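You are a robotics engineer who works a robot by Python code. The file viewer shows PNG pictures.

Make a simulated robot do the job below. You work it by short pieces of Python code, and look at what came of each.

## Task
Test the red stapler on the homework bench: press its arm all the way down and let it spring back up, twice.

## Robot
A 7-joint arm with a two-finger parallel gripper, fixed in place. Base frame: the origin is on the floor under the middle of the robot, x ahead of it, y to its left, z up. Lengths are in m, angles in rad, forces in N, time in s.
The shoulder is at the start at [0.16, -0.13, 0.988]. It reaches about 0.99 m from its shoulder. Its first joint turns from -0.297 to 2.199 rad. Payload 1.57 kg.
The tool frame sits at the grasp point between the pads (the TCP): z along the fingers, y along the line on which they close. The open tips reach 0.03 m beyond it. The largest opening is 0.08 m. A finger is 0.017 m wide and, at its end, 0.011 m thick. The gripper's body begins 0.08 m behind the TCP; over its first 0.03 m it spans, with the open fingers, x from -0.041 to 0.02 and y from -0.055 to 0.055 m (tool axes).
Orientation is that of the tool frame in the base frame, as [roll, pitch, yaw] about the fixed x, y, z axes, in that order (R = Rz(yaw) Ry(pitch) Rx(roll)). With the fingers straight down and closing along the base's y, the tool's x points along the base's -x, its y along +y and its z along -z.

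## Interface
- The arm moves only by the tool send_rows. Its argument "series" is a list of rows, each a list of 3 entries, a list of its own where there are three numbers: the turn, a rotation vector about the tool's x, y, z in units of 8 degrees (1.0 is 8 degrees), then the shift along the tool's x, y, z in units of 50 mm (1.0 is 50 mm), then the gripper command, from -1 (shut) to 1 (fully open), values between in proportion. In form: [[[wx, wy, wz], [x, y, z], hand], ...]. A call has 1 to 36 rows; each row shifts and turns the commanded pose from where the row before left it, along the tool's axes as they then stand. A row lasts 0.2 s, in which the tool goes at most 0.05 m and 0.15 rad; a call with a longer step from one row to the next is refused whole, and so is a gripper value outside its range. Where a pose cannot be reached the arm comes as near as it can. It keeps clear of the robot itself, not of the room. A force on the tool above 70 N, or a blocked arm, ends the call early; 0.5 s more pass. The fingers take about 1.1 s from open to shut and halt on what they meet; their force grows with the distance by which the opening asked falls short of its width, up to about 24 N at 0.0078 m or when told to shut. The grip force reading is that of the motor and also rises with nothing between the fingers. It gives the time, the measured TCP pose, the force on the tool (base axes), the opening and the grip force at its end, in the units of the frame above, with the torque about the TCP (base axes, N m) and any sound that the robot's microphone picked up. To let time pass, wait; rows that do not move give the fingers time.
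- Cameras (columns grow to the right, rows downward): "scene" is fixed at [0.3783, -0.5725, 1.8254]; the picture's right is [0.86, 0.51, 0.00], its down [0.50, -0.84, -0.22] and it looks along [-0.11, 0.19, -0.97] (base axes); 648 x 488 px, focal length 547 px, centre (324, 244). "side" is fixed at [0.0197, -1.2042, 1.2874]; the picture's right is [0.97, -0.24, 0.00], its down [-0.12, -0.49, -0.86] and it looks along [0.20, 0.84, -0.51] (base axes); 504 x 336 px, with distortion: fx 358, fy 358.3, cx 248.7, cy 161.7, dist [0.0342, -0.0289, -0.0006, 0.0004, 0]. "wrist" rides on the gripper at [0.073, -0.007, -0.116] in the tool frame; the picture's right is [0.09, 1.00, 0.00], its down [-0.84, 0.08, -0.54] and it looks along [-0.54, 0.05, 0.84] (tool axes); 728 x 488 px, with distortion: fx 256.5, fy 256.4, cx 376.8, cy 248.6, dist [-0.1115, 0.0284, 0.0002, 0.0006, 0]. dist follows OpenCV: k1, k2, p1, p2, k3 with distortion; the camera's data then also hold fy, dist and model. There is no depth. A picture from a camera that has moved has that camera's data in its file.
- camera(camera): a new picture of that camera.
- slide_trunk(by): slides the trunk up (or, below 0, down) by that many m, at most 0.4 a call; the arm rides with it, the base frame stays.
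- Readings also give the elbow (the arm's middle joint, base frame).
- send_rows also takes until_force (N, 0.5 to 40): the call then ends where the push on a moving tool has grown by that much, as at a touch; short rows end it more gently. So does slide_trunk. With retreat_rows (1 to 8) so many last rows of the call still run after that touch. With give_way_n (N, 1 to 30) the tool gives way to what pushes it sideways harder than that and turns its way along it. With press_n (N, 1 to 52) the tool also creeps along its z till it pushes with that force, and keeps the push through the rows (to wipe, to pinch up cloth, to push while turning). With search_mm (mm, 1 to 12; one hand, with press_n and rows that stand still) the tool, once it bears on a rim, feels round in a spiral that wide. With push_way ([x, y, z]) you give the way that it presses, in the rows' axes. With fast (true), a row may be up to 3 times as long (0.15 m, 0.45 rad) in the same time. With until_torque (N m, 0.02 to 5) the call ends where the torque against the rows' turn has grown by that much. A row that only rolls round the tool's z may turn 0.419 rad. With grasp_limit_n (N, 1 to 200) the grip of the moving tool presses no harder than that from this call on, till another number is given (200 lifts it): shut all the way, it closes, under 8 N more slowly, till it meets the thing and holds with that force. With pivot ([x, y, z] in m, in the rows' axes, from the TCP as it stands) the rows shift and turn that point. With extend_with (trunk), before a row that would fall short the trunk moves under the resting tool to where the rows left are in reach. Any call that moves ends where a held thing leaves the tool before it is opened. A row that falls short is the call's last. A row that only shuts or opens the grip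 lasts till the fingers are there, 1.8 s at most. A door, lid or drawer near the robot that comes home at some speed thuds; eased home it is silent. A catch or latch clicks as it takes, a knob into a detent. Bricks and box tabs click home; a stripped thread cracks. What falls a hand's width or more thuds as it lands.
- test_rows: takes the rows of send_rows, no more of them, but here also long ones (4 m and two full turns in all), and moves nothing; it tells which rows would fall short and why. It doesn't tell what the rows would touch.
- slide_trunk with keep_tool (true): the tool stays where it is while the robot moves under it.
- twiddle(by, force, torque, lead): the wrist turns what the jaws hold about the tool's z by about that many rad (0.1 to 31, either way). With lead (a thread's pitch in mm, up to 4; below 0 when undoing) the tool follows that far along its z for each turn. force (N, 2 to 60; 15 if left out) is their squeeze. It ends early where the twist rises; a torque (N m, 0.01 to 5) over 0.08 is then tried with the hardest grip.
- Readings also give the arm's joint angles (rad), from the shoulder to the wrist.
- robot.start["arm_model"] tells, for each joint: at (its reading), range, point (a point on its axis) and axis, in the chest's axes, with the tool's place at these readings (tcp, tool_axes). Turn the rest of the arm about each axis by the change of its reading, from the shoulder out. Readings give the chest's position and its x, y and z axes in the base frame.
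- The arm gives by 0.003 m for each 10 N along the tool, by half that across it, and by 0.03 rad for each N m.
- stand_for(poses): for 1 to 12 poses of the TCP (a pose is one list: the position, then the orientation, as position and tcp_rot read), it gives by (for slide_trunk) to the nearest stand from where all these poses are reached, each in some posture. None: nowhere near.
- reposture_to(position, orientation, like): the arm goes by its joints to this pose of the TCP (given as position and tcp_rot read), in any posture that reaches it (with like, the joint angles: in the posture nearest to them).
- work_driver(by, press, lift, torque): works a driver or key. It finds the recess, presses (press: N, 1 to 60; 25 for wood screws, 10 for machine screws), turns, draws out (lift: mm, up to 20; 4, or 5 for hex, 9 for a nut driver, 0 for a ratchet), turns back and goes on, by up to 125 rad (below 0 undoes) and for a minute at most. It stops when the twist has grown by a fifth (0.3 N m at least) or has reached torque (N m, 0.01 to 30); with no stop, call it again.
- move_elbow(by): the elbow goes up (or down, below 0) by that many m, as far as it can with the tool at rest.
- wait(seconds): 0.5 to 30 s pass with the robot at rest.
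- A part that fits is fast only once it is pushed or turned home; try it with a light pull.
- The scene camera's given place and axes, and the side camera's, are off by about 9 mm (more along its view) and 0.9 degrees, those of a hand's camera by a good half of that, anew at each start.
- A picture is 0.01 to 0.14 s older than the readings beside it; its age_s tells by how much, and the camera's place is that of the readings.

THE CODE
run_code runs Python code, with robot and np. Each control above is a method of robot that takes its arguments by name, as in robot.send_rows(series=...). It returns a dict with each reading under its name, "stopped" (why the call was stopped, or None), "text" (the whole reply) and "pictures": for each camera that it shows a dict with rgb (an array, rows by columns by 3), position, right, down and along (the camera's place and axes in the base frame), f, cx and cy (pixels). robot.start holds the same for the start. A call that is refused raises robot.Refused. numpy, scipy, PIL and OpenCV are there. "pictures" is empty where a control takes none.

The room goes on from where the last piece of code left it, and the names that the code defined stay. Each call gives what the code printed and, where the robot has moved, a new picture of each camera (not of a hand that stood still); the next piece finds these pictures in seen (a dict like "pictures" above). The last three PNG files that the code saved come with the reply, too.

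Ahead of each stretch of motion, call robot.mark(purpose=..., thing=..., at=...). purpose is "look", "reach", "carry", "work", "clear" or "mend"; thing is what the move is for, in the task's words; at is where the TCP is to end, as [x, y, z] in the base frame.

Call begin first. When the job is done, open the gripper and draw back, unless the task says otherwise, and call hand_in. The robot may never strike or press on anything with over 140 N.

Request:
begin()

```text
The code runs in /workdir/runs/start0.
time_s: 0.0
position: [0.512, -0.0247, 1.0736]
tcp_rot: [3.141, -0.001, 3.141]
force: [0.1, 0.2, 0.0]
ft_torque: [-0.03, 0.0, -0.01]
finger_gap: 0.0798
gripper_force: 0.0
joint angles: [0.379, -0.059, 0.637, 1.99, 0.038, 1.199, 0.244]
elbow: [0.1776, -0.1123, 1.3899]
trunk travel left (down, up): [-0.563, 0.227]
chest position: [0.1606, 0.0017, 0.9875]
chest axes: [[1.0, 0.0004, -0.0003], [-0.0004, 1.0, -0.0003], [0.0003, 0.0003, 1.0]]
at 0 s; pictures: scene, wrist, side
```

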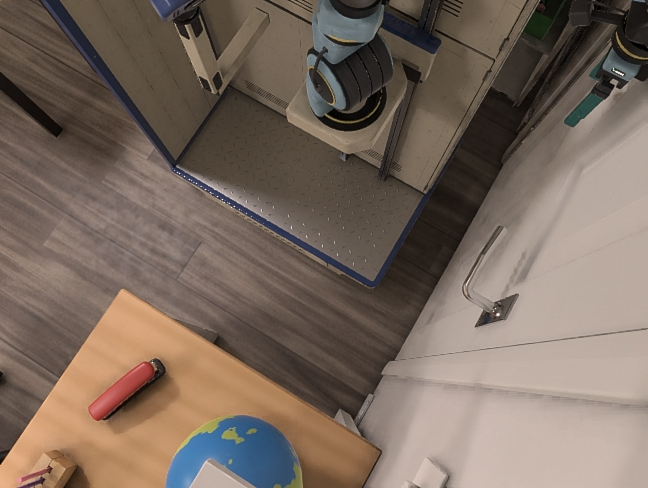

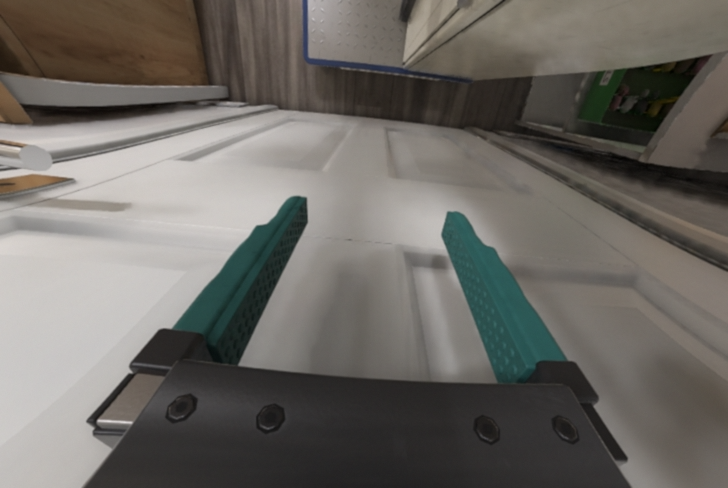

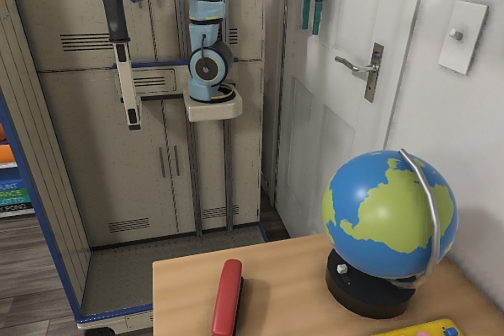

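```python
from PIL import Image
import cv2
S=robot.start
print(S.keys())
print(S['text'])
print(S['arm_model'])
P=S['pictures']
for k,p in P.items():
    print(k,{a:b for a,b in p.items() if a!='rgb'})
def crop(p,box,s,name):
    im=Image.fromarray(np.asarray(p['rgb']).astype(np.uint8)).crop(box)
    im=im.resize((im.width*s,im.height*s),Image.BICUBIC); im.save(name)
crop(P['scene'],(70,335,190,445),8,'a.png')
crop(P['side'],(180,245,280,336),9,'b.png')
crop(P['side'],(0,0,504,336),3,'c.png')
```

```text
dict_keys(['stopped', 'text', 'time_s', 'position', 'tcp_rot', 'force', 'ft_torque', 'finger_gap', 'gripper_force', 'joint angles', 'elbow', 'trunk travel left (down, up)', 'chest position', 'chest axes', 'pictures', 'arm_model'])
time_s: 0.0
position: [0.512, -0.0247, 1.0736]
tcp_rot: [3.141, -0.001, 3.141]
force: [0.1, 0.2, 0.0]
ft_torque: [-0.03, 0.0, -0.01]
finger_gap: 0.0798
gripper_force: 0.0
joint angles: [0.379, -0.059, 0.637, 1.99, 0.038, 1.199, 0.244]
elbow: [0.1776, -0.1123, 1.3899]
trunk travel left (down, up): [-0.563, 0.227]
chest position: [0.1606, 0.0017, 0.9875]
chest axes: [[1.0, 0.0004, -0.0003], [-0.0004, 1.0, -0.0003], [0.0003, 0.0003, 1.0]]
{'at': [0.37804, -0.05969, 0.6367, 1.99037, 0.03857, 1.19922, 0.24365], 'range': [[-0.2618, 2.16421], [-0.31416, 2.70526], [-2.56563, 2.56563], [0.03491, 2.56563], [-2.86234, 2.86234], [-2.00713, 2.00713], [-3.00197, 3.00197]], 'point': [[-0.0003, -0.1302, -0.0996], [-0.0003, -0.1303, 0.0004], [-0.0071, -0.1276, 0.121], [0.0149, -0.1115, 0.4044], [0.1316, -0.0809, 0.3993], [0.3513, -0.0262, 0.3112], [0.3513, -0.0261, 0.2412]], 'axis': [[0.0003, 0.0003, -1.0], [0.369, 0.9294, 0.0004], [-0.0558, 0.0217, 0.9982], [-0.2549, 0.9663, -0.0353], [0.9043, 0.2253, -0.3625], [-0.2415, 0.9704, 0.0006], [0.0005, 0.0008, -1.0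]], 'slides': [False, False, False, False, False, False, False], 'tcp': [0.3514, -0.026, 0.0862], 'tool_axes': [[-1.0, -0.0003, -0.0005], [-0.0003, 1.0, 0.0008], [0.0005, 0.0008, -1.0]]}
scene {'position': array([ 0.3783, -0.5725,  1.8254]), 'right': array([0.8584, 0.513 , 0.    ]), 'down': array([ 0.5002, -0.837 , -0.222 ]), 'along': array([-0.1139,  0.1906, -0.975 ]), 'f': 546.7, 'cx': 324.0, 'cy': 244.0, 'age_s': 0.102}
wrist {'position': array([ 0.4391, -0.0327,  1.1888]), 'right': array([-9.220e-02,  9.957e-01, -1.000e-04]), 'down': array([0.8374, 0.0776, 0.541 ]), 'along': array([ 0.5388,  0.0499, -0.841 ]), 'f': 256.5, 'cx': 376.8, 'cy': 248.6, 'fy': 256.4, 'dist': array([-0.1115,  0.0284,  0.0002,  0.0006,  0.    ]), 'model': 'radial', 'age_s': 0.083}
side {'position': array([ 0.0197, -1.2042,  1.2874]), 'right': array([ 0.9716, -0.2366,  0.    ]), 'down': array([-0.1197, -0.4915, -0.8626]), 'along': array([ 0.2041,  0.8381, -0.5058]), 'f': 358.0, 'cx': 248.7, 'cy': 161.7, 'fy': 358.3, 'dist': array([ 0.0342, -0.0289, -0.0006,  0.0004,  0.    ]), 'model': 'radial', 'age_s': 0.085}
at 0 s; pictures: a.png, b.png, c.png
```

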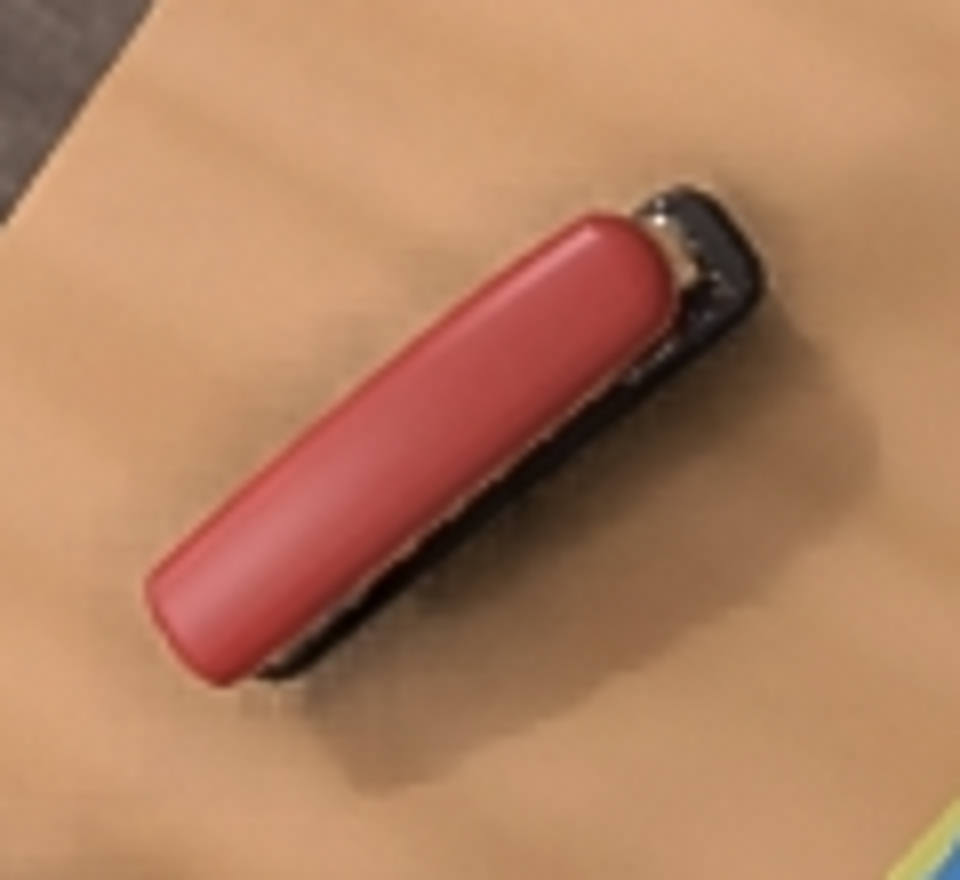

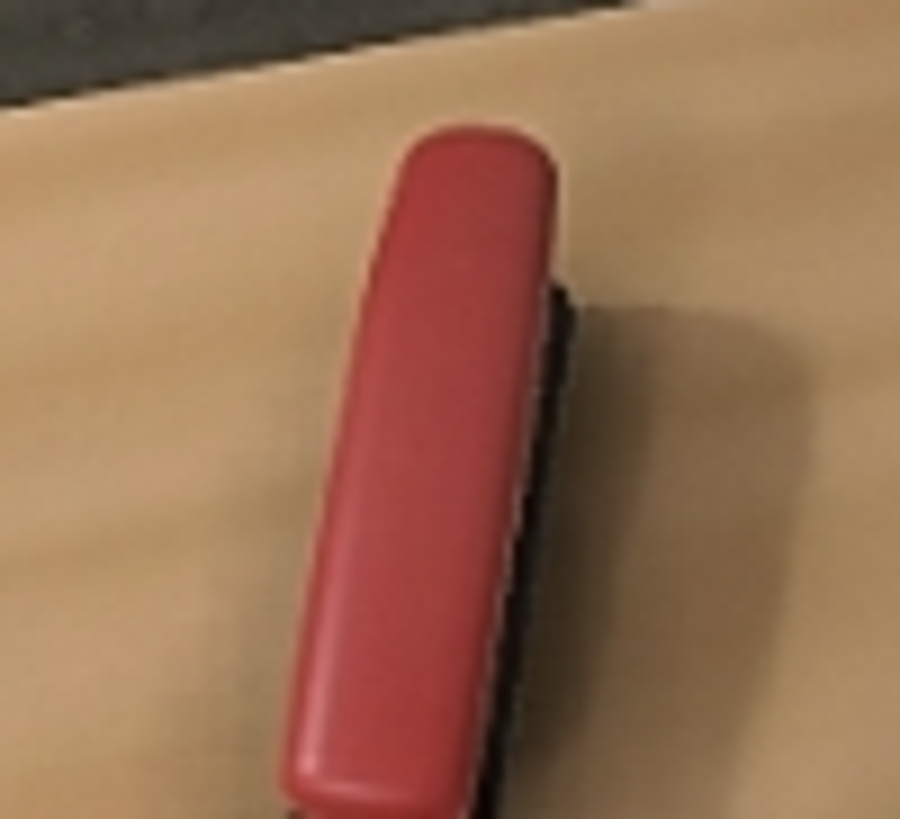

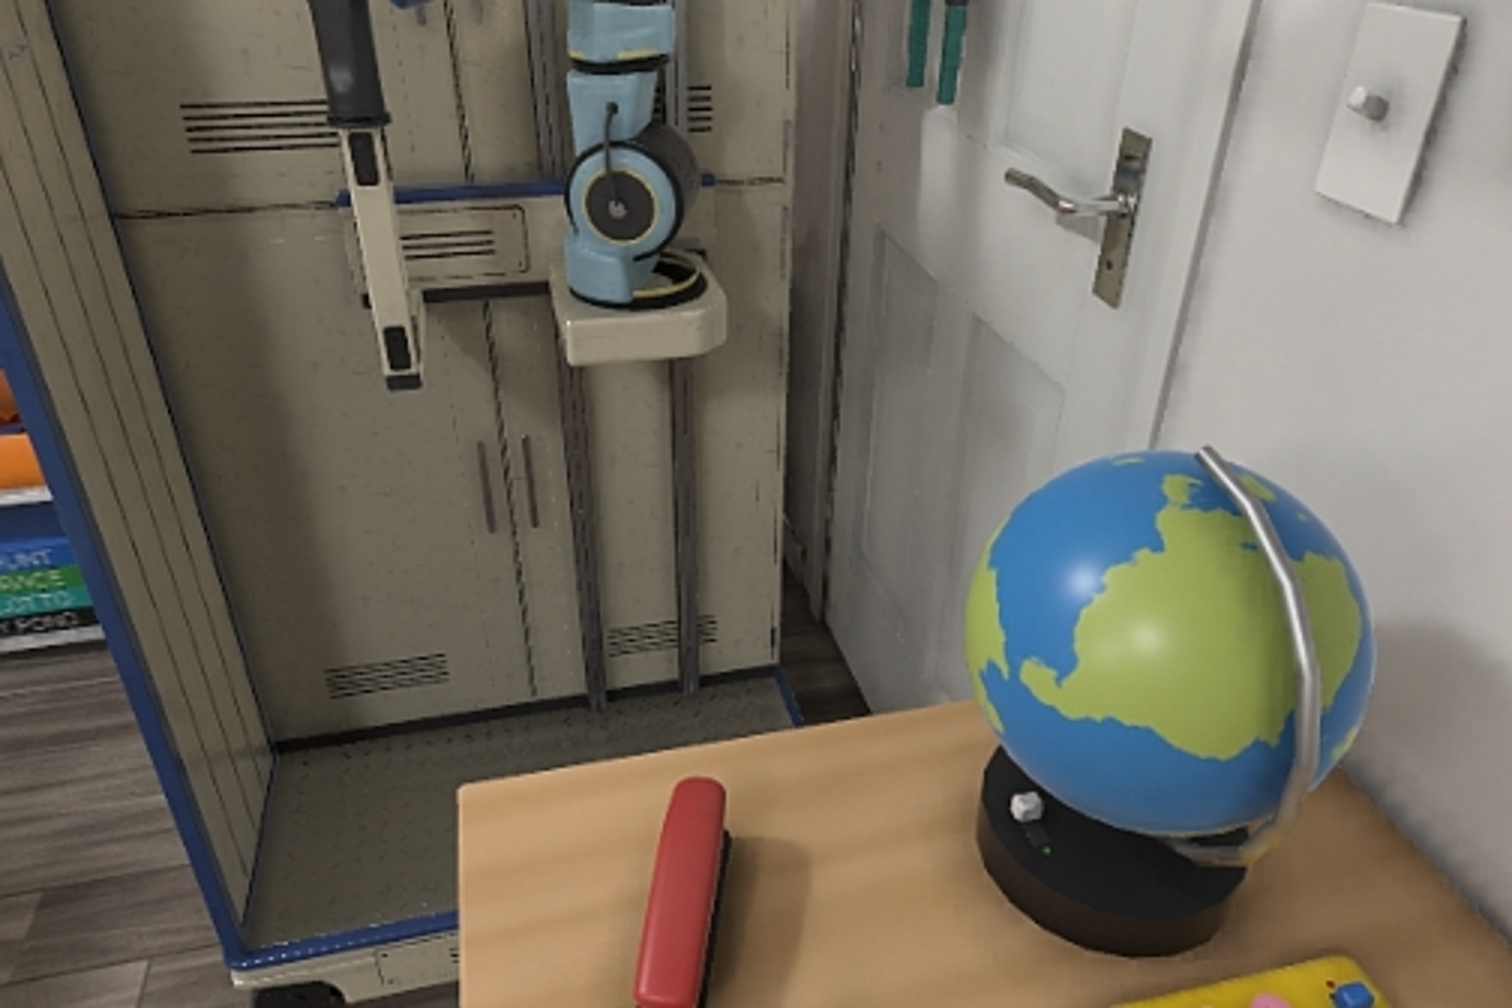

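```python
from scipy.spatial.transform import Rotation as Rot
def ray(p,uv):
    K=np.array([[p['f'],0,p['cx']],[0,p.get('fy',p['f']),p['cy']],[0,0,1.]])
    d=np.asarray(p.get('dist',np.zeros(5)),float)
    xy=cv2.undistortPointsIter(np.array([[uv]],float),K,d,None,None,(3,100,1e-9))[0,0]
    v=xy[0]*np.array(p['right'])+xy[1]*np.array(p['down'])+np.array(p['along'])
    return np.array(p['position']),v/np.linalg.norm(v)
def tri(*obs):
    A=np.zeros((3,3));b=np.zeros(3);rs=[ray(p,uv) for p,uv in obs]
    for o,v in rs:
        M=np.eye(3)-np.outer(v,v);A+=M;b+=M@o
    X=np.linalg.solve(A,b)
    return X.round(4),[round(float(np.linalg.norm(np.cross(X-o,v))),4) for o,v in rs]
def onz(p,uv,z):
    o,v=ray(p,uv);return (o+v*(z-o[2])/v[2]).round(4)
def proj(p,X):
    K=np.array([[p['f'],0,p['cx']],[0,p.get('fy',p['f']),p['cy']],[0,0,1.]])
    d=np.asarray(p.get('dist',np.zeros(5)),float)
    R=np.array([p['right'],p['down'],p['along']]);c=(np.atleast_2d(X)-p['position'])@R.T
    return cv2.projectPoints(c,np.zeros(3),np.zeros(3),K,d)[0][:,0]
sc,sd=P['scene'],P['side']
print('bench corner',tri((sc,(122.5,288.5)),(sd,(153,262.5))))
print('nose',tri((sc,(70+645/8,335+245/8)),(sd,(180+480/9,245+128/9))))
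print('rear',tri((sc,(70+180/8,335+645/8)),(sd,(180+375/9,245+800/9))))
print('globe',tri((sc,(234,483)),(sd,(390,214))))
print('handle tip',tri((sc,(501,227)),(sd,(336,58))))
print('handle root',tri((sc,(496,311)),(sd,(374,68))))
print('finger tip', tri((sc,(569,124)),(sd,(315,34))))
for y in (-0.045,0.045):
    X=np.array([0.512,-0.0247+y,1.0436]);print(proj(sc,X),proj(sd,X))
crop(sc,(520,0,648,150),6,'a.png')
crop(sd,(280,0,340,50),12,'b.png')
crop(sc,(0,0,648,488),2,'c.png')
```

```text
bench corner (array([-0.0459, -0.6455,  0.7409]), [0.0012, 0.0012])
nose (array([ 0.1042, -0.7316,  0.7988]), [0.0014, 0.0014])
rear (array([ 0.0594, -0.8619,  0.7821]), [0.0011, 0.0011])
globe (array([ 0.3527, -0.7985,  0.9103]), [0.007, 0.007])
handle tip (array([ 0.5038, -0.2569,  1.0235]), [0.0028, 0.0028])
handle root (array([ 0.5548, -0.3743,  1.0232]), [0.0028, 0.0028])
finger tip (array([ 0.5147, -0.0705,  1.0538]), [0.0026, 0.0026])
[[565.74534179 126.98339014]] [[313.01862486  37.12272156]]
[[590.27312073  81.43111228]] [[303.01093034  31.89127635]]
at 0 s; pictures: a.png, b.png, c.png
```

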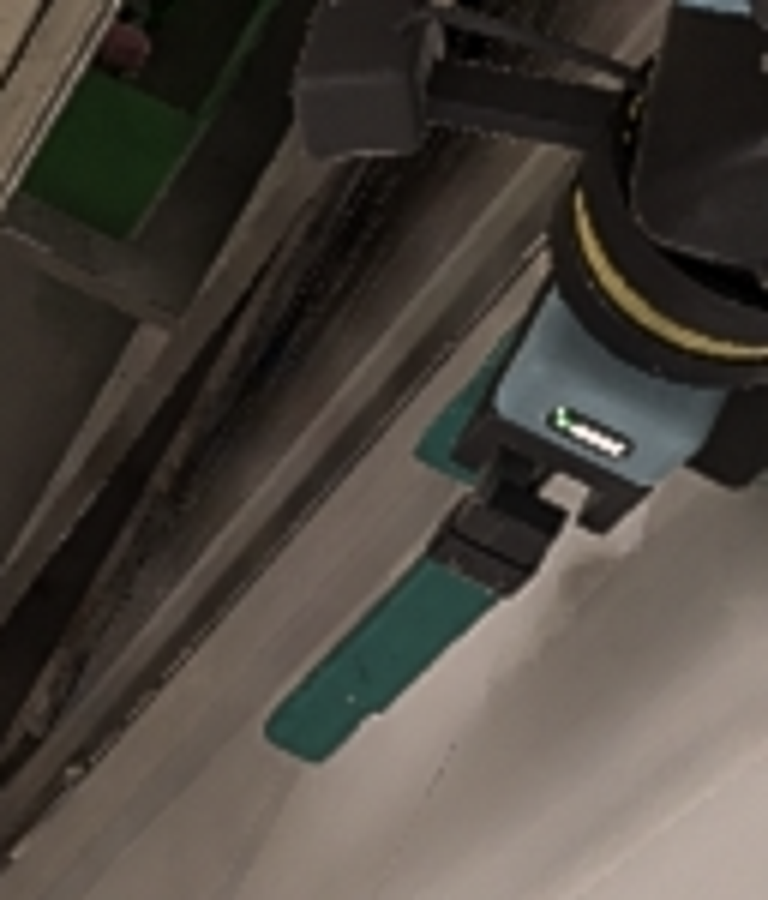

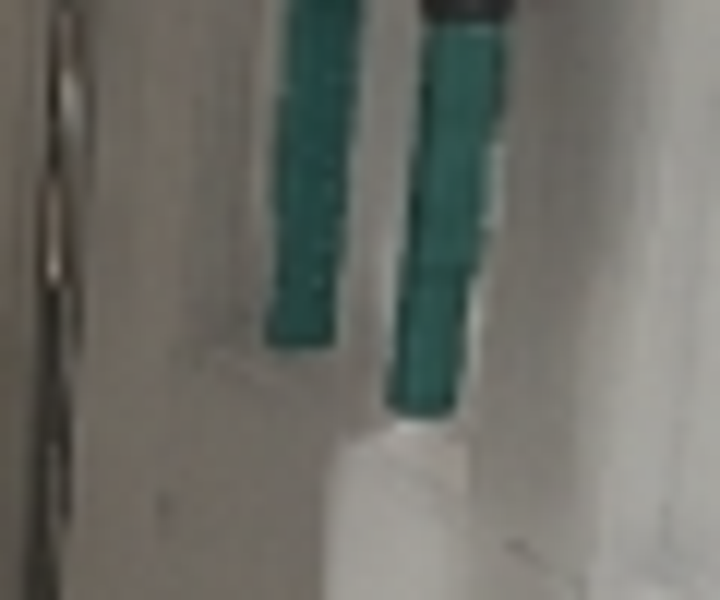

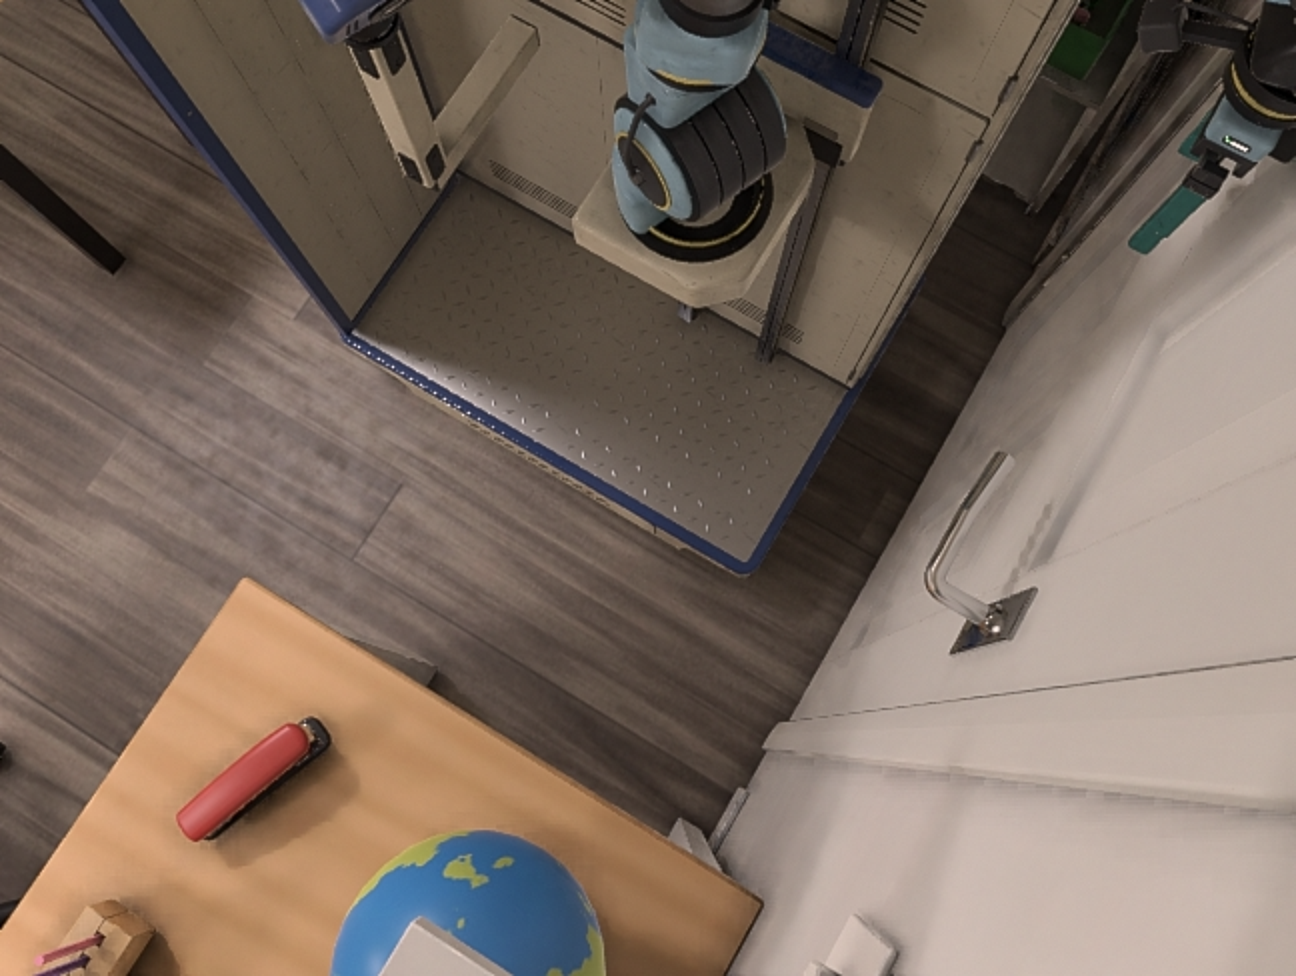

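```python
def Rof(r): return Rot.from_euler('xyz',r['tcp_rot']).as_matrix()
def Rdown(ang):
    x=np.array([np.cos(ang),np.sin(ang),0]);z=np.array([0,0,-1.]);return np.array([x,np.cross(z,x),z]).T
def mkrows(p,R,poses):
    rows=[];p=np.array(p,float)
    for q,Q,g in poses:
        w=Rot.from_matrix(R.T@Q).as_rotvec();t=R.T@(q-p)
        rows.append([(w/np.radians(8)).tolist(),(t/0.05).tolist(),float(g)]);p,R=np.array(q),Q
    return rows
nose=np.array([0.1042,-0.7316,0.7988]);rear=np.array([0.0594,-0.8619,0.7821])
ax=nose-rear;ang=np.arctan2(ax[1],ax[0]);u=np.array([np.cos(ang),np.sin(ang),0]);print(np.degrees(ang))
p0=np.array(S['position']);R0=Rof(S);R1=Rdown(ang)
p3=nose-0.02*u;p3[2]=0.89
p1=np.array([0.44,-0.30,1.11]);p2=np.array([0.13,-0.70,1.07])
tt=np.linspace(0,1,1000)[:,None]
C=(1-tt)**3*p0+3*(1-tt)**2*tt*p1+3*(1-tt)*tt**2*p2+tt**3*p3
L=np.r_[0,np.cumsum(np.linalg.norm(np.diff(C,axis=0),axis=1))]
v=np.r_[0.2,0.45,0.7,0.9,np.ones(16),0.9,0.75,0.55,0.35,0.15];s=np.cumsum(v)/v.sum()
rv=Rot.from_matrix(R0.T@R1).as_rotvec()
poses=[(np.array([np.interp(a*L[-1],L,C[:,i]) for i in range(3)]),R0@Rot.from_rotvec(rv*a).as_matrix(),max(-1,1-2*a/0.6)) for a in s]
rows=mkrows(p0,R0,poses)
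for (q,Q,g),r in zip(poses,rows):
    print(q.round(3),'rad',np.hypot(q[0]-.16,q[1]+.13).round(3),'handle',np.hypot(q[0]-.5,q[1]-np.clip(q[1],-.38,-.25)).round(3),'globe',np.hypot(q[0]-.353,q[1]+.8).round(3),np.linalg.norm(r[0]).round(2),np.linalg.norm(r[1]).round(2),round(g,2))
print(robot.test_rows(series=rows)['text'])
print(robot.test_rows(series=rows+[[[0,0,0],[0,0,1],-1]]*2)['text'])
```

```text
71.02590552073656
[ 0.51  -0.033  1.075] rad 0.363 handle 0.217 globe 0.783 0.13 0.17 0.97
[ 0.504 -0.051  1.077] rad 0.353 handle 0.199 globe 0.764 0.29 0.39 0.9
[ 0.495 -0.08   1.08 ] rad 0.339 handle 0.17 globe 0.734 0.46 0.6 0.79
[ 0.482 -0.116  1.083] rad 0.322 handle 0.135 globe 0.696 0.59 0.77 0.64
[ 0.465 -0.155  1.085] rad 0.306 handle 0.101 globe 0.654 0.65 0.86 0.48
[ 0.448 -0.194  1.086] rad 0.295 handle 0.076 globe 0.613 0.65 0.86 0.32
[ 0.429 -0.233  1.086] rad 0.288 handle 0.073 globe 0.572 0.65 0.86 0.16
[ 0.409 -0.271  1.085] rad 0.286 handle 0.091 globe 0.532 0.65 0.86 0.01
[ 0.388 -0.309  1.083] rad 0.29 handle 0.112 globe 0.493 0.65 0.86 -0.15
[ 0.367 -0.346  1.08 ] rad 0.299 handle 0.133 globe 0.454 0.65 0.86 -0.31
[ 0.346 -0.383  1.077] rad 0.313 handle 0.154 globe 0.417 0.65 0.86 -0.47
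[ 0.323 -0.419  1.072] rad 0.332 handle 0.181 globe 0.382 0.65 0.86 -0.63
[ 0.301 -0.455  1.066] rad 0.354 handle 0.213 globe 0.349 0.65 0.86 -0.79
[ 0.278 -0.491  1.059] rad 0.379 handle 0.248 globe 0.318 0.65 0.86 -0.95
[ 0.255 -0.526  1.051] rad 0.407 handle 0.285 globe 0.291 0.65 0.86 -1
[ 0.232 -0.56   1.04 ] rad 0.436 handle 0.323 globe 0.269 0.65 0.86 -1
[ 0.208 -0.594  1.028] rad 0.467 handle 0.362 globe 0.252 0.65 0.86 -1
[ 0.185 -0.627  1.014] rad 0.498 handle 0.4 globe 0.241 0.65 0.86 -1
[ 0.162 -0.659  0.997] rad 0.529 handle 0.438 globe 0.237 0.65 0.86 -1
[ 0.141 -0.69   0.976] rad 0.56 handle 0.474 globe 0.239 0.65 0.86 -1
[ 0.123 -0.715  0.953] rad 0.586 handle 0.504 globe 0.245 0.59 0.77 -1
[ 0.11  -0.733  0.929] rad 0.605 handle 0.526 globe 0.252 0.49 0.64 -1
[ 0.102 -0.743  0.91 ] rad 0.616 handle 0.539 globe 0.257 0.36 0.47 -1
[ 0.099 -0.749  0.896] rad 0.622 handle 0.545 globe 0.259 0.23 0.3 -1
[ 0.098 -0.751  0.89 ] rad 0.624 handle 0.547 globe 0.26 0.1 0.13 -1
every row is in reach
every row is in reach
at 0 s; pictures: scene, wrist, side
```

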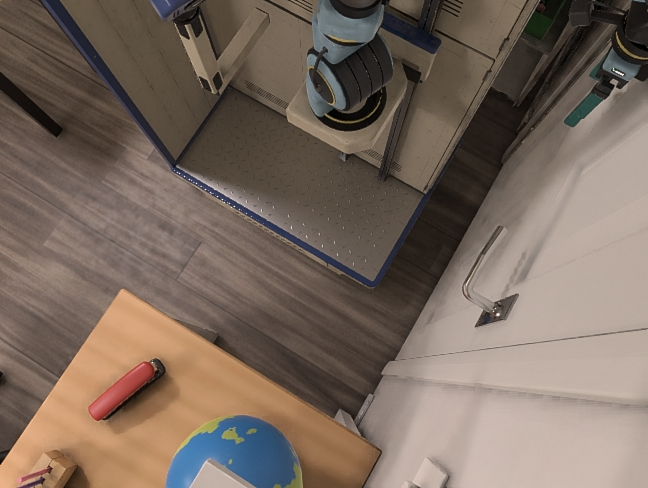

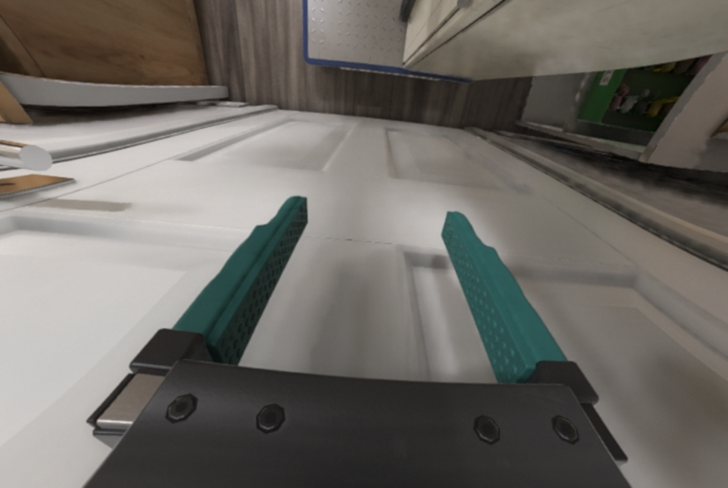

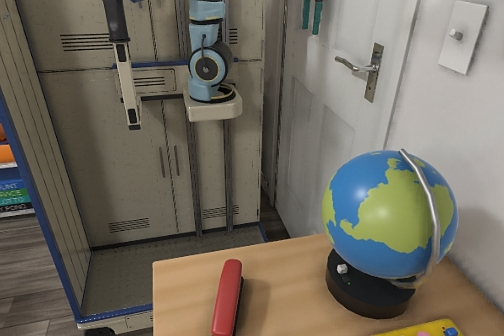

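```python
robot.mark(purpose='reach',thing='red stapler',at=p3.tolist())
r=robot.send_rows(series=rows)
print(r['text'],r['pictures'].keys())
```

```text
time_s: 6.0
position: [0.0972, -0.752, 0.889]
tcp_rot: [-3.14, -0.004, 1.242]
force: [0.7, 0.2, -0.7]
ft_torque: [-0.01, 0.01, 0.01]
finger_gap: 0.0001
gripper_force: 18.9
joint angles: [1.41, 0.77, -0.438, 1.37, 0.34, 1.08, 0.0]
elbow: [0.1924, -0.4345, 1.2527]
joints allow a turn about the tool's z of: [3.316, -3.665]
trunk travel left (down, up): [-0.563, 0.227]
chest position: [0.1603, -0.001, 0.9882]
chest axes: [[1.0, 0.0, -0.0002], [0.0, 1.0, 0.0006], [0.0002, -0.0006, 1.0]] dict_keys([])
at 6 s; pictures: scene, wrist, side
```

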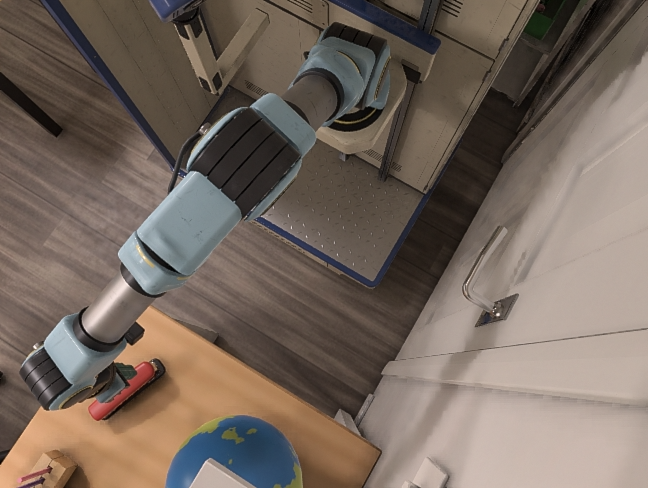

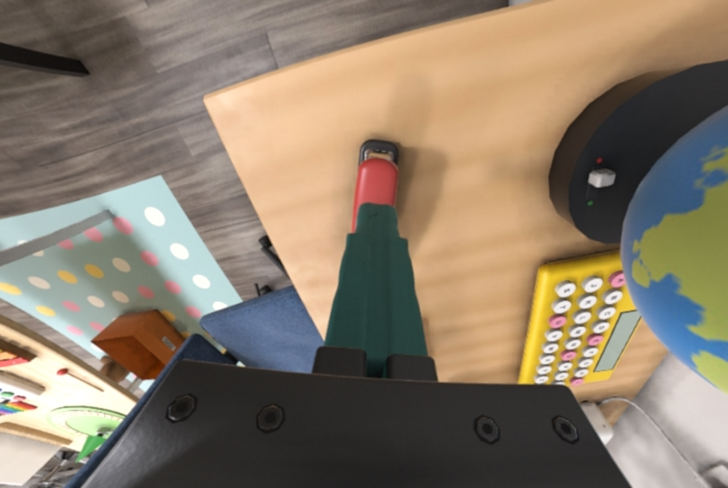

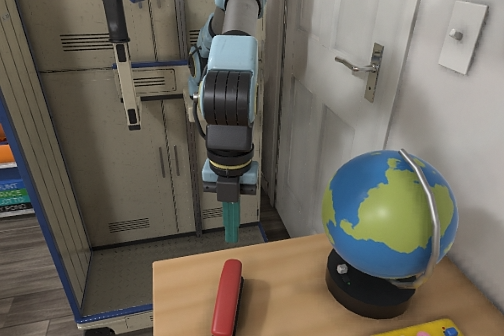

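```python
H=dict(seen)
pc=np.array(r['position']);Rc=Rof(r)
tip=pc+Rc[:,2]*0.03
for k in H: print(k,proj(H[k],np.array([tip,tip+Rc[:,0]*0.0085,tip-Rc[:,0]*0.0085,tip-[0,0,0.06],nose,[-0.0459,-0.6455,0.7409]])).round(1).tolist())
crop(H['wrist'],(330,125,430,245),8,'a.png')
crop(H['side'],(190,196,280,336),7,'b.png')
crop(H['scene'],(70,335,190,445),8,'c.png')
```

```text
scene [[130.2, 374.3], [134.2, 371.0], [126.1, 377.6], [141.5, 374.0], [151.1, 366.2], [122.9, 288.9]]
wrist [[376.5, 219.7], [377.7, 207.4], [375.3, 231.4], [376.7, 188.0], [379.3, 162.3], [204.6, 100.8]]
side [[230.1, 242.6], [230.8, 239.2], [229.4, 246.2], [231.0, 267.8], [232.6, 259.0], [152.4, 262.3]]
at 6 s; pictures: a.png, b.png, c.png
```

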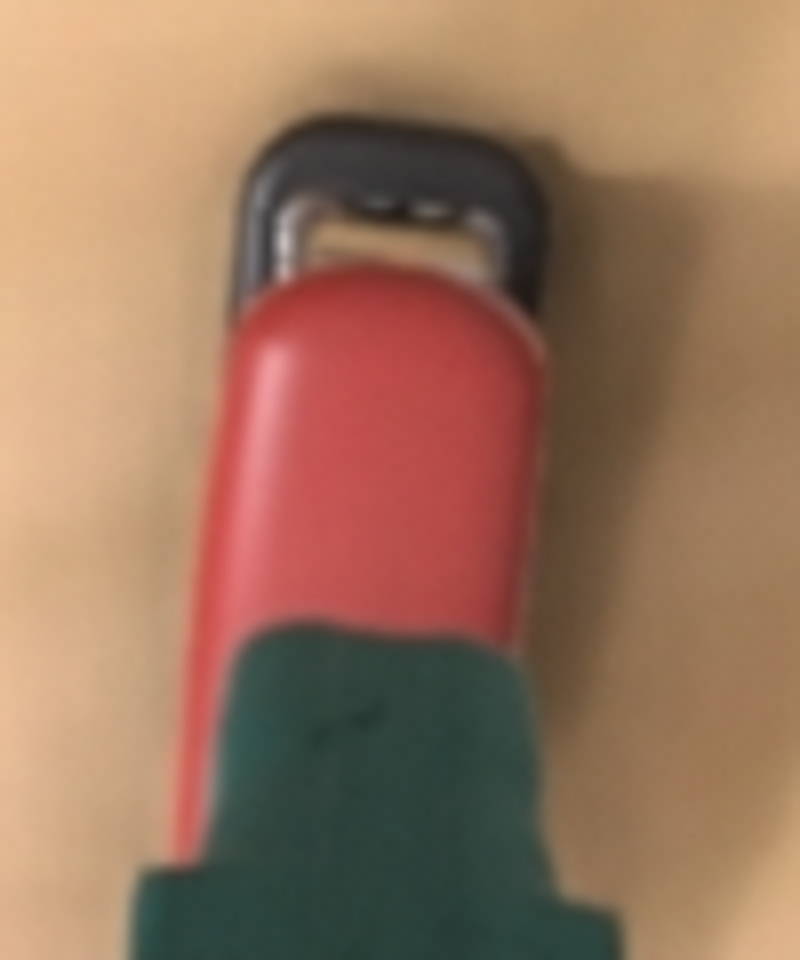

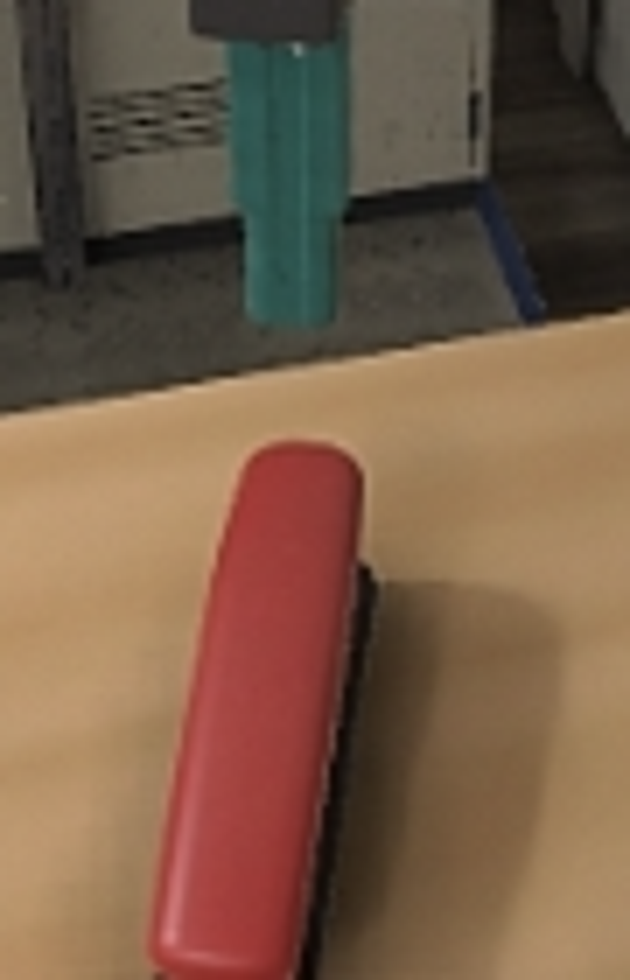

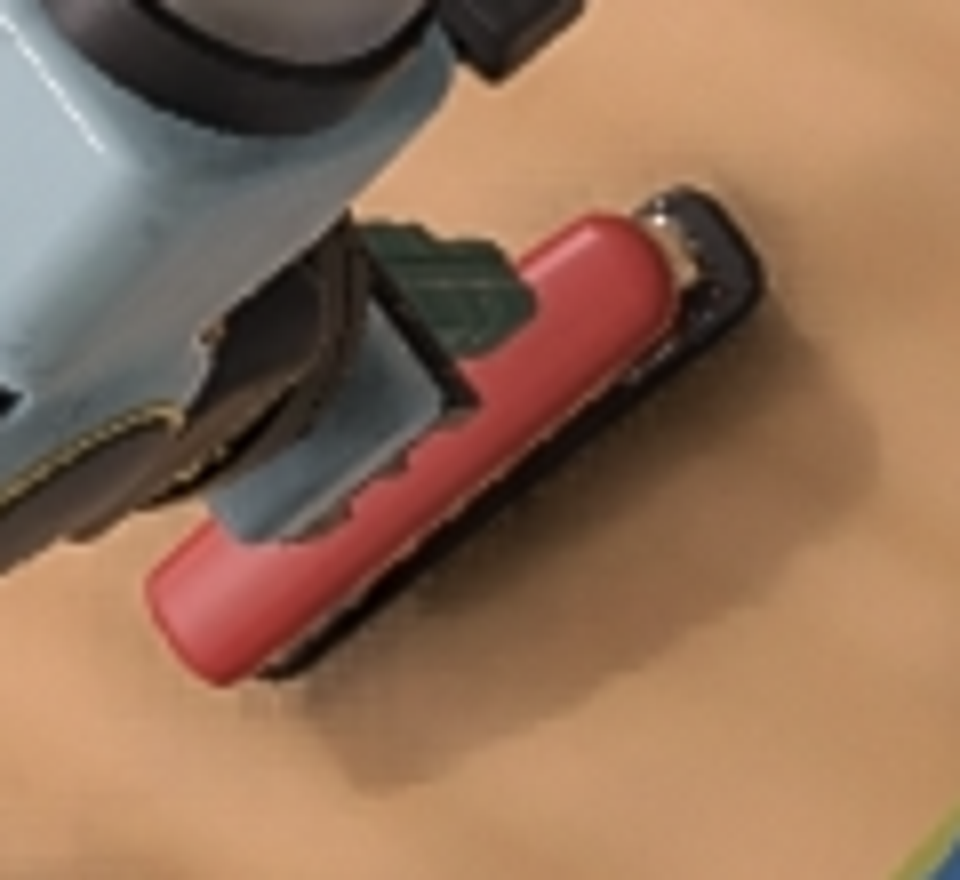

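```python
n2,e=tri((H['scene'],(150.6,367.0)),(H['side'],(231.3,262.2)),(H['wrist'],(380.1,161.7)))
print(n2,e,(Rc.T@(n2-tip)).round(4))
w=H['wrist']
for uv in [(330+215/8,125+440/8),(330+540/8,125+470/8),(330+232/8,125+350/8),(330+547/8,125+380/8)]:
    X=onz(w,(uv[0]+0.4,uv[1]+3.4),n2[2]-0.003);print((Rc.T@(X-tip)).round(4))
for uv in [(330+235/8,125+230/8),(330+550/8,125+255/8),(330+400/8,125+118/8)]:
    X=onz(w,(uv[0]+0.4,uv[1]+3.4),0.742);print('base',(Rc.T@(X-tip)).round(4))
```

```text
[ 0.1029 -0.7333  0.7928] [0.0009, 0.0016, 0.0018] [ 0.0192 -0.0005  0.0663]
[-0.0009 -0.0167  0.0692]
[-0.0009  0.0187  0.0692]
[ 0.0092 -0.0155  0.0693]
[0.009  0.0182 0.0692]
base [ 0.0106 -0.0181  0.1171]
base [0.0111 0.0218 0.117 ]
base [0.026  0.0013 0.1171]
at 6 s; pictures: none, as the robot has not moved
```

```python
def show(r): print({k:r[k] for k in r if k not in('text','pictures','chest axes','chest position','joint angles','elbow','trunk travel left (down, up)')})
tg=p3+R1[:,1]*0.0005+R1[:,0]*0.001;tg[2]=0.826
robot.mark(purpose='reach',thing='red stapler arm',at=tg.tolist())
dz=[0.005]*10+[0.004,0.003]+[0.002]*10
rows=[[[0,0,0],[0.0001/0.05*(i<10),0.00005/0.05*(i<10),d/0.05],-1] for i,d in enumerate(dz)]
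r=robot.send_rows(series=rows,until_force=2.0);print(r['text'])
```

```text
time_s: 9.8
position: [0.0999, -0.7522, 0.827]
tcp_rot: [-3.137, -0.004, 1.24]
force: [0.4, 0.9, 2.4]
ft_torque: [-0.01, 0.0, -0.02]
finger_gap: 0.0001
gripper_force: 18.6
joint angles: [1.419, 0.843, -0.408, 1.419, 0.368, 0.958, -0.019]
elbow: [0.1947, -0.4531, 1.2332]
joints allow a turn about the tool's z of: [3.491, -3.665]
trunk travel left (down, up): [-0.563, 0.227]
chest position: [0.1603, -0.0009, 0.9882]
chest axes: [[1.0, 0.0, -0.0002], [0.0, 1.0, 0.0005], [0.0002, -0.0005, 1.0]]
stopped in row 17: the force on the tool changed by as much as was asked; the commanded pose now lies on the row's line, as far along as the tool got
at 10 s; pictures: scene, wrist, side
```

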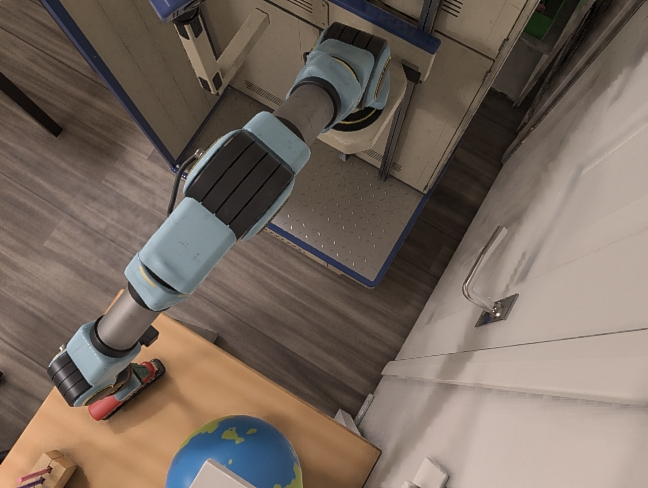

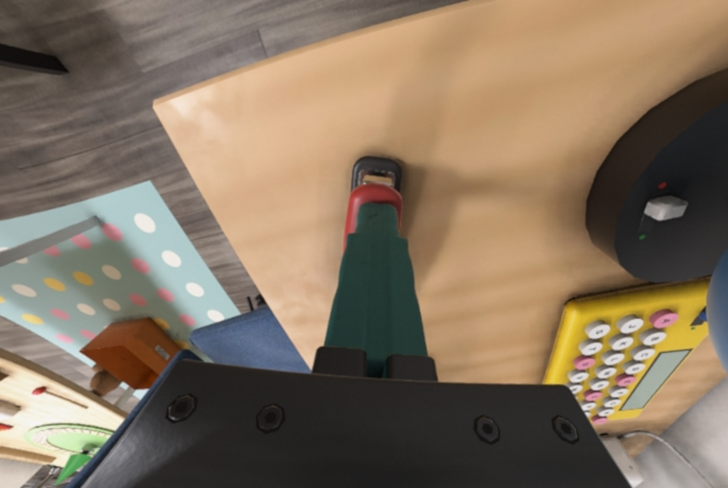

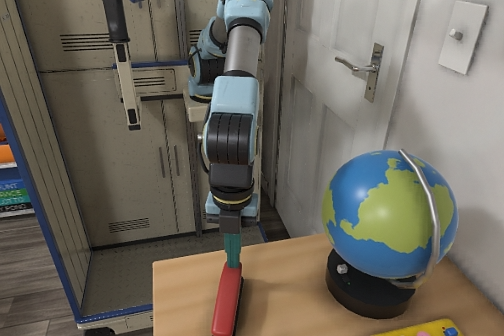

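```python
T=dict(seen)
robot.mark(purpose='work',thing='red stapler arm',at=[0.100,-0.750,0.803])
rows=[[[0,0,0],[0.00025/0.05*(i<10),-0.0001/0.05*(i<10),0.0025/0.05],-1] for i in range(18)]
r=robot.send_rows(series=rows,until_force=30);print(r['text'])
c=robot.camera(camera='wrist')['pictures']['wrist'];crop(c,(325,140,425,260),8,'a.png')
c=robot.camera(camera='side')['pictures']['side'];crop(c,(190,216,280,336),8,'b.png')
c=robot.camera(camera='scene')['pictures']['scene'];crop(c,(70,335,190,445),8,'c.png')
```

```text
time_s: 12.9
position: [0.1011, -0.7488, 0.8131]
tcp_rot: [3.138, -0.001, 1.244]
force: [2.3, 1.5, 4.2]
ft_torque: [0.01, -0.05, 0.01]
finger_gap: 0.0001
gripper_force: 19.2
joint angles: [1.424, 0.853, -0.394, 1.442, 0.377, 0.92, -0.031]
elbow: [0.1956, -0.4539, 1.2271]
joints allow a turn about the tool's z of: [3.491, -3.665]
trunk travel left (down, up): [-0.564, 0.226]
chest position: [0.1603, -0.0009, 0.9878]
chest axes: [[1.0, -0.0001, -0.0002], [0.0001, 1.0, 0.0004], [0.0002, -0.0004, 1.0]]
heard: thud
stopped in row 13: the force on the tool changed by as much as was asked; the commanded pose now lies on the row's line, as far along as the tool got
at 13 s; pictures: scene, wrist, side, a.png, b.png, c.png
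```

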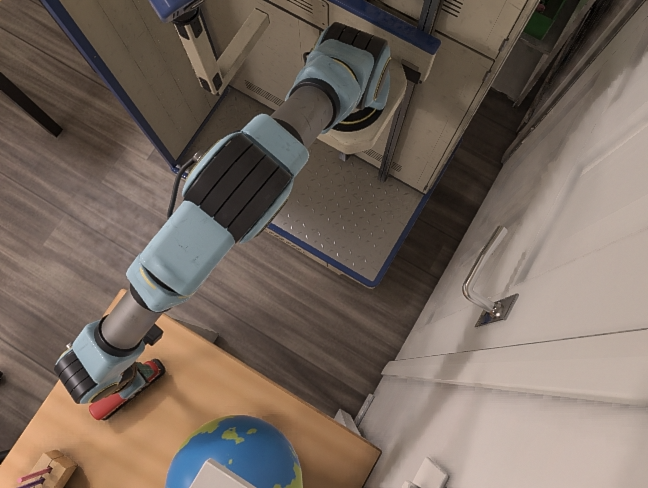

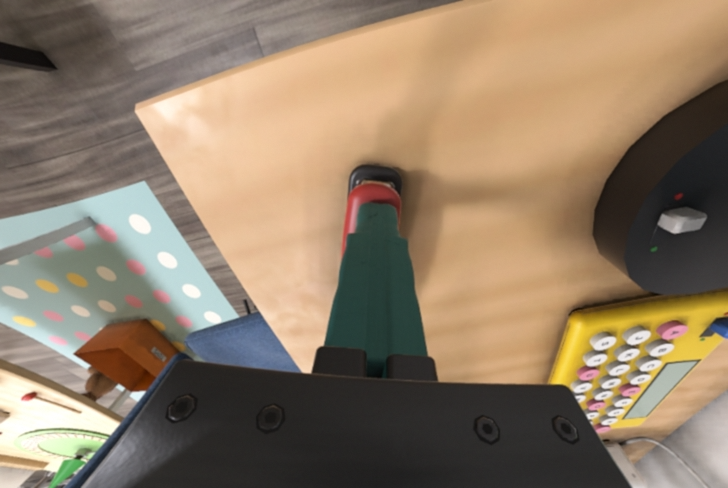

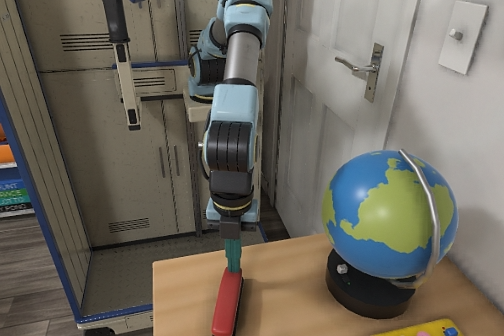

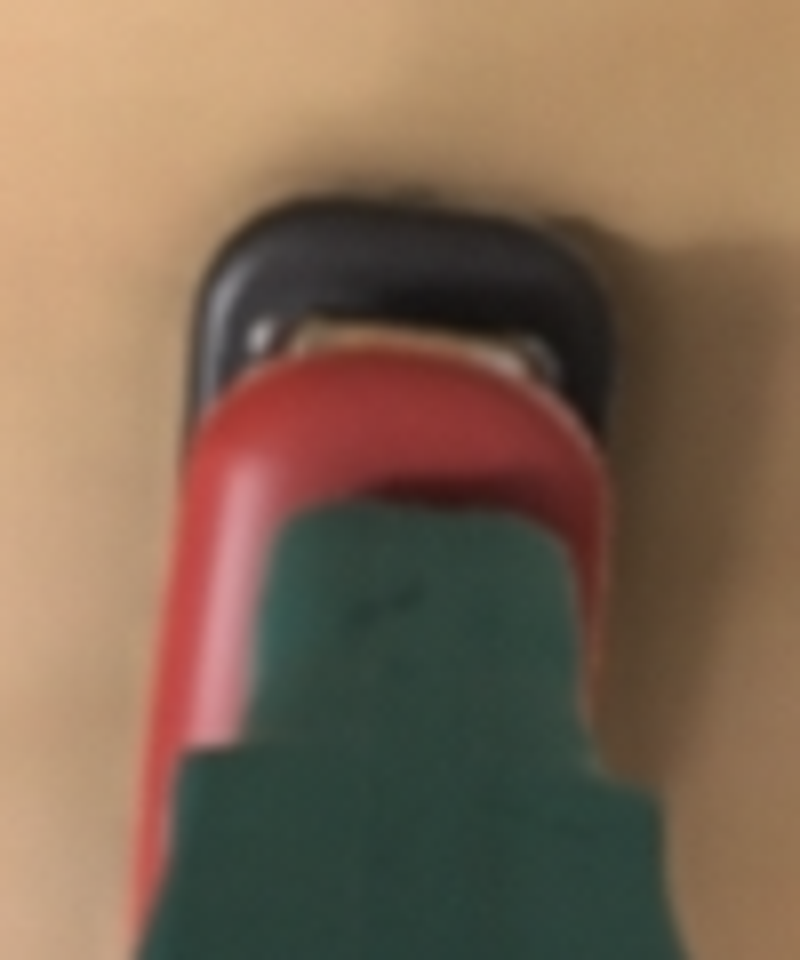

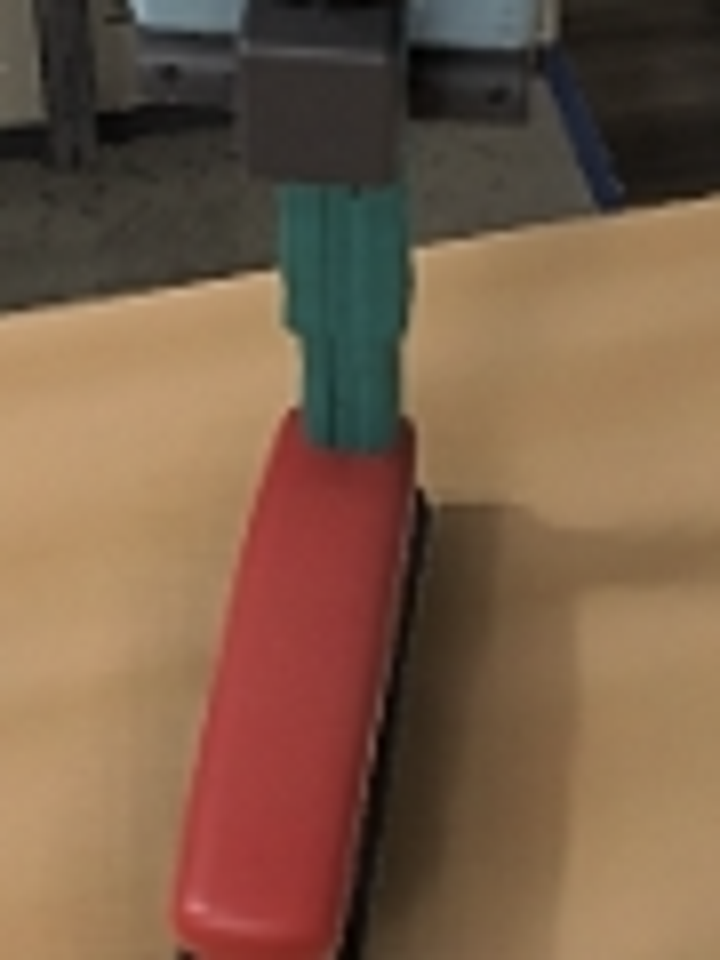

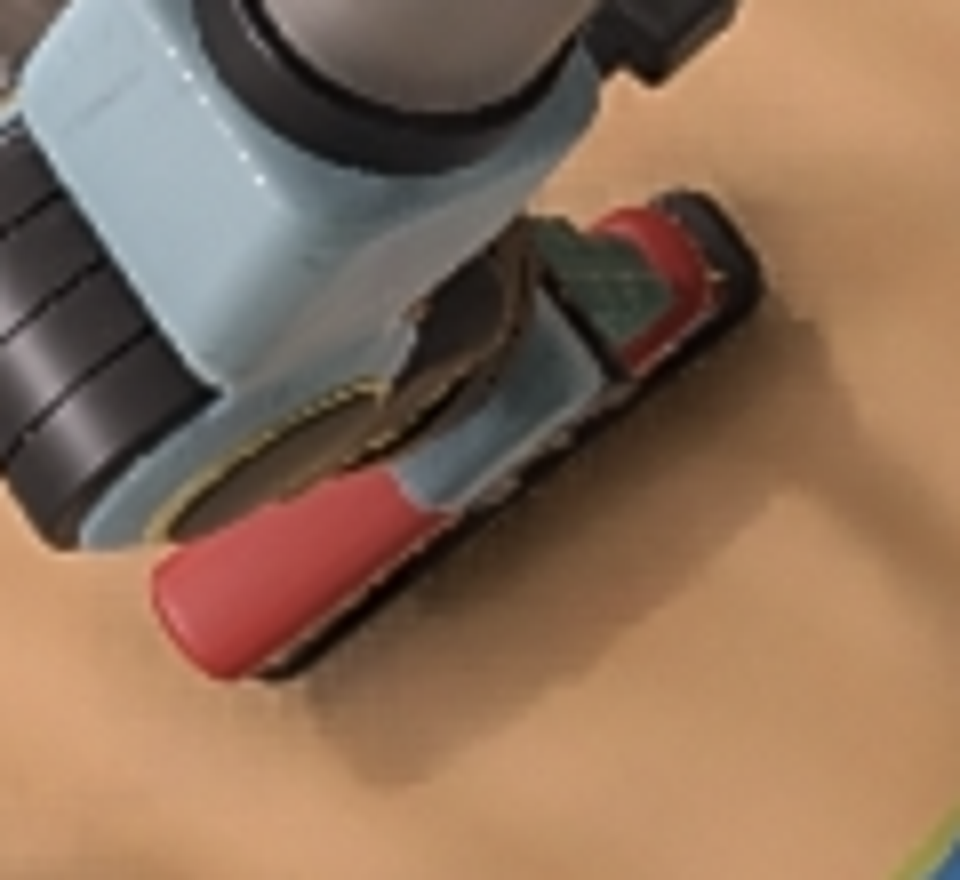

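```python
robot.mark(purpose='work',thing='red stapler arm',at=[0.101,-0.749,0.808])
log=[];tot=0
for i in range(5):
    r=robot.send_rows(series=[[[0,0,0],[0,0,0.002/0.05],-1]]*2);tot+=0.004
    print(tot,r['position'],r['force'],r.get('heard'),r['stopped'],[l for l in r['text'].split('\n') if 'heard' in l])
    log.append((r['position'][2],r['force'][2]))
    if r['force'][2]>30 or r['stopped']: break
c=robot.camera(camera='wrist')['pictures']['wrist'];crop(c,(325,140,425,260),8,'a.png')
c=robot.camera(camera='side')['pictures']['side'];crop(c,(190,216,280,336),8,'b.png')
c=robot.camera(camera='scene')['pictures']['scene'];crop(c,(70,335,190,445),8,'c.png')
```

```text
0.004 [0.1009, -0.7487, 0.8126] [3.3, 0.9, 9.8] None None []
0.008 [0.1012, -0.7496, 0.8126] [4.5, 2.5, 17.3] None None []
0.012 [0.1012, -0.7495, 0.8124] [4.2, 5.3, 26.0] None None []
0.016 [0.1012, -0.7496, 0.8123] [4.5, 9.2, 34.9] None None []
at 15 s; pictures: scene, wrist, side, a.png, b.png, c.png
```

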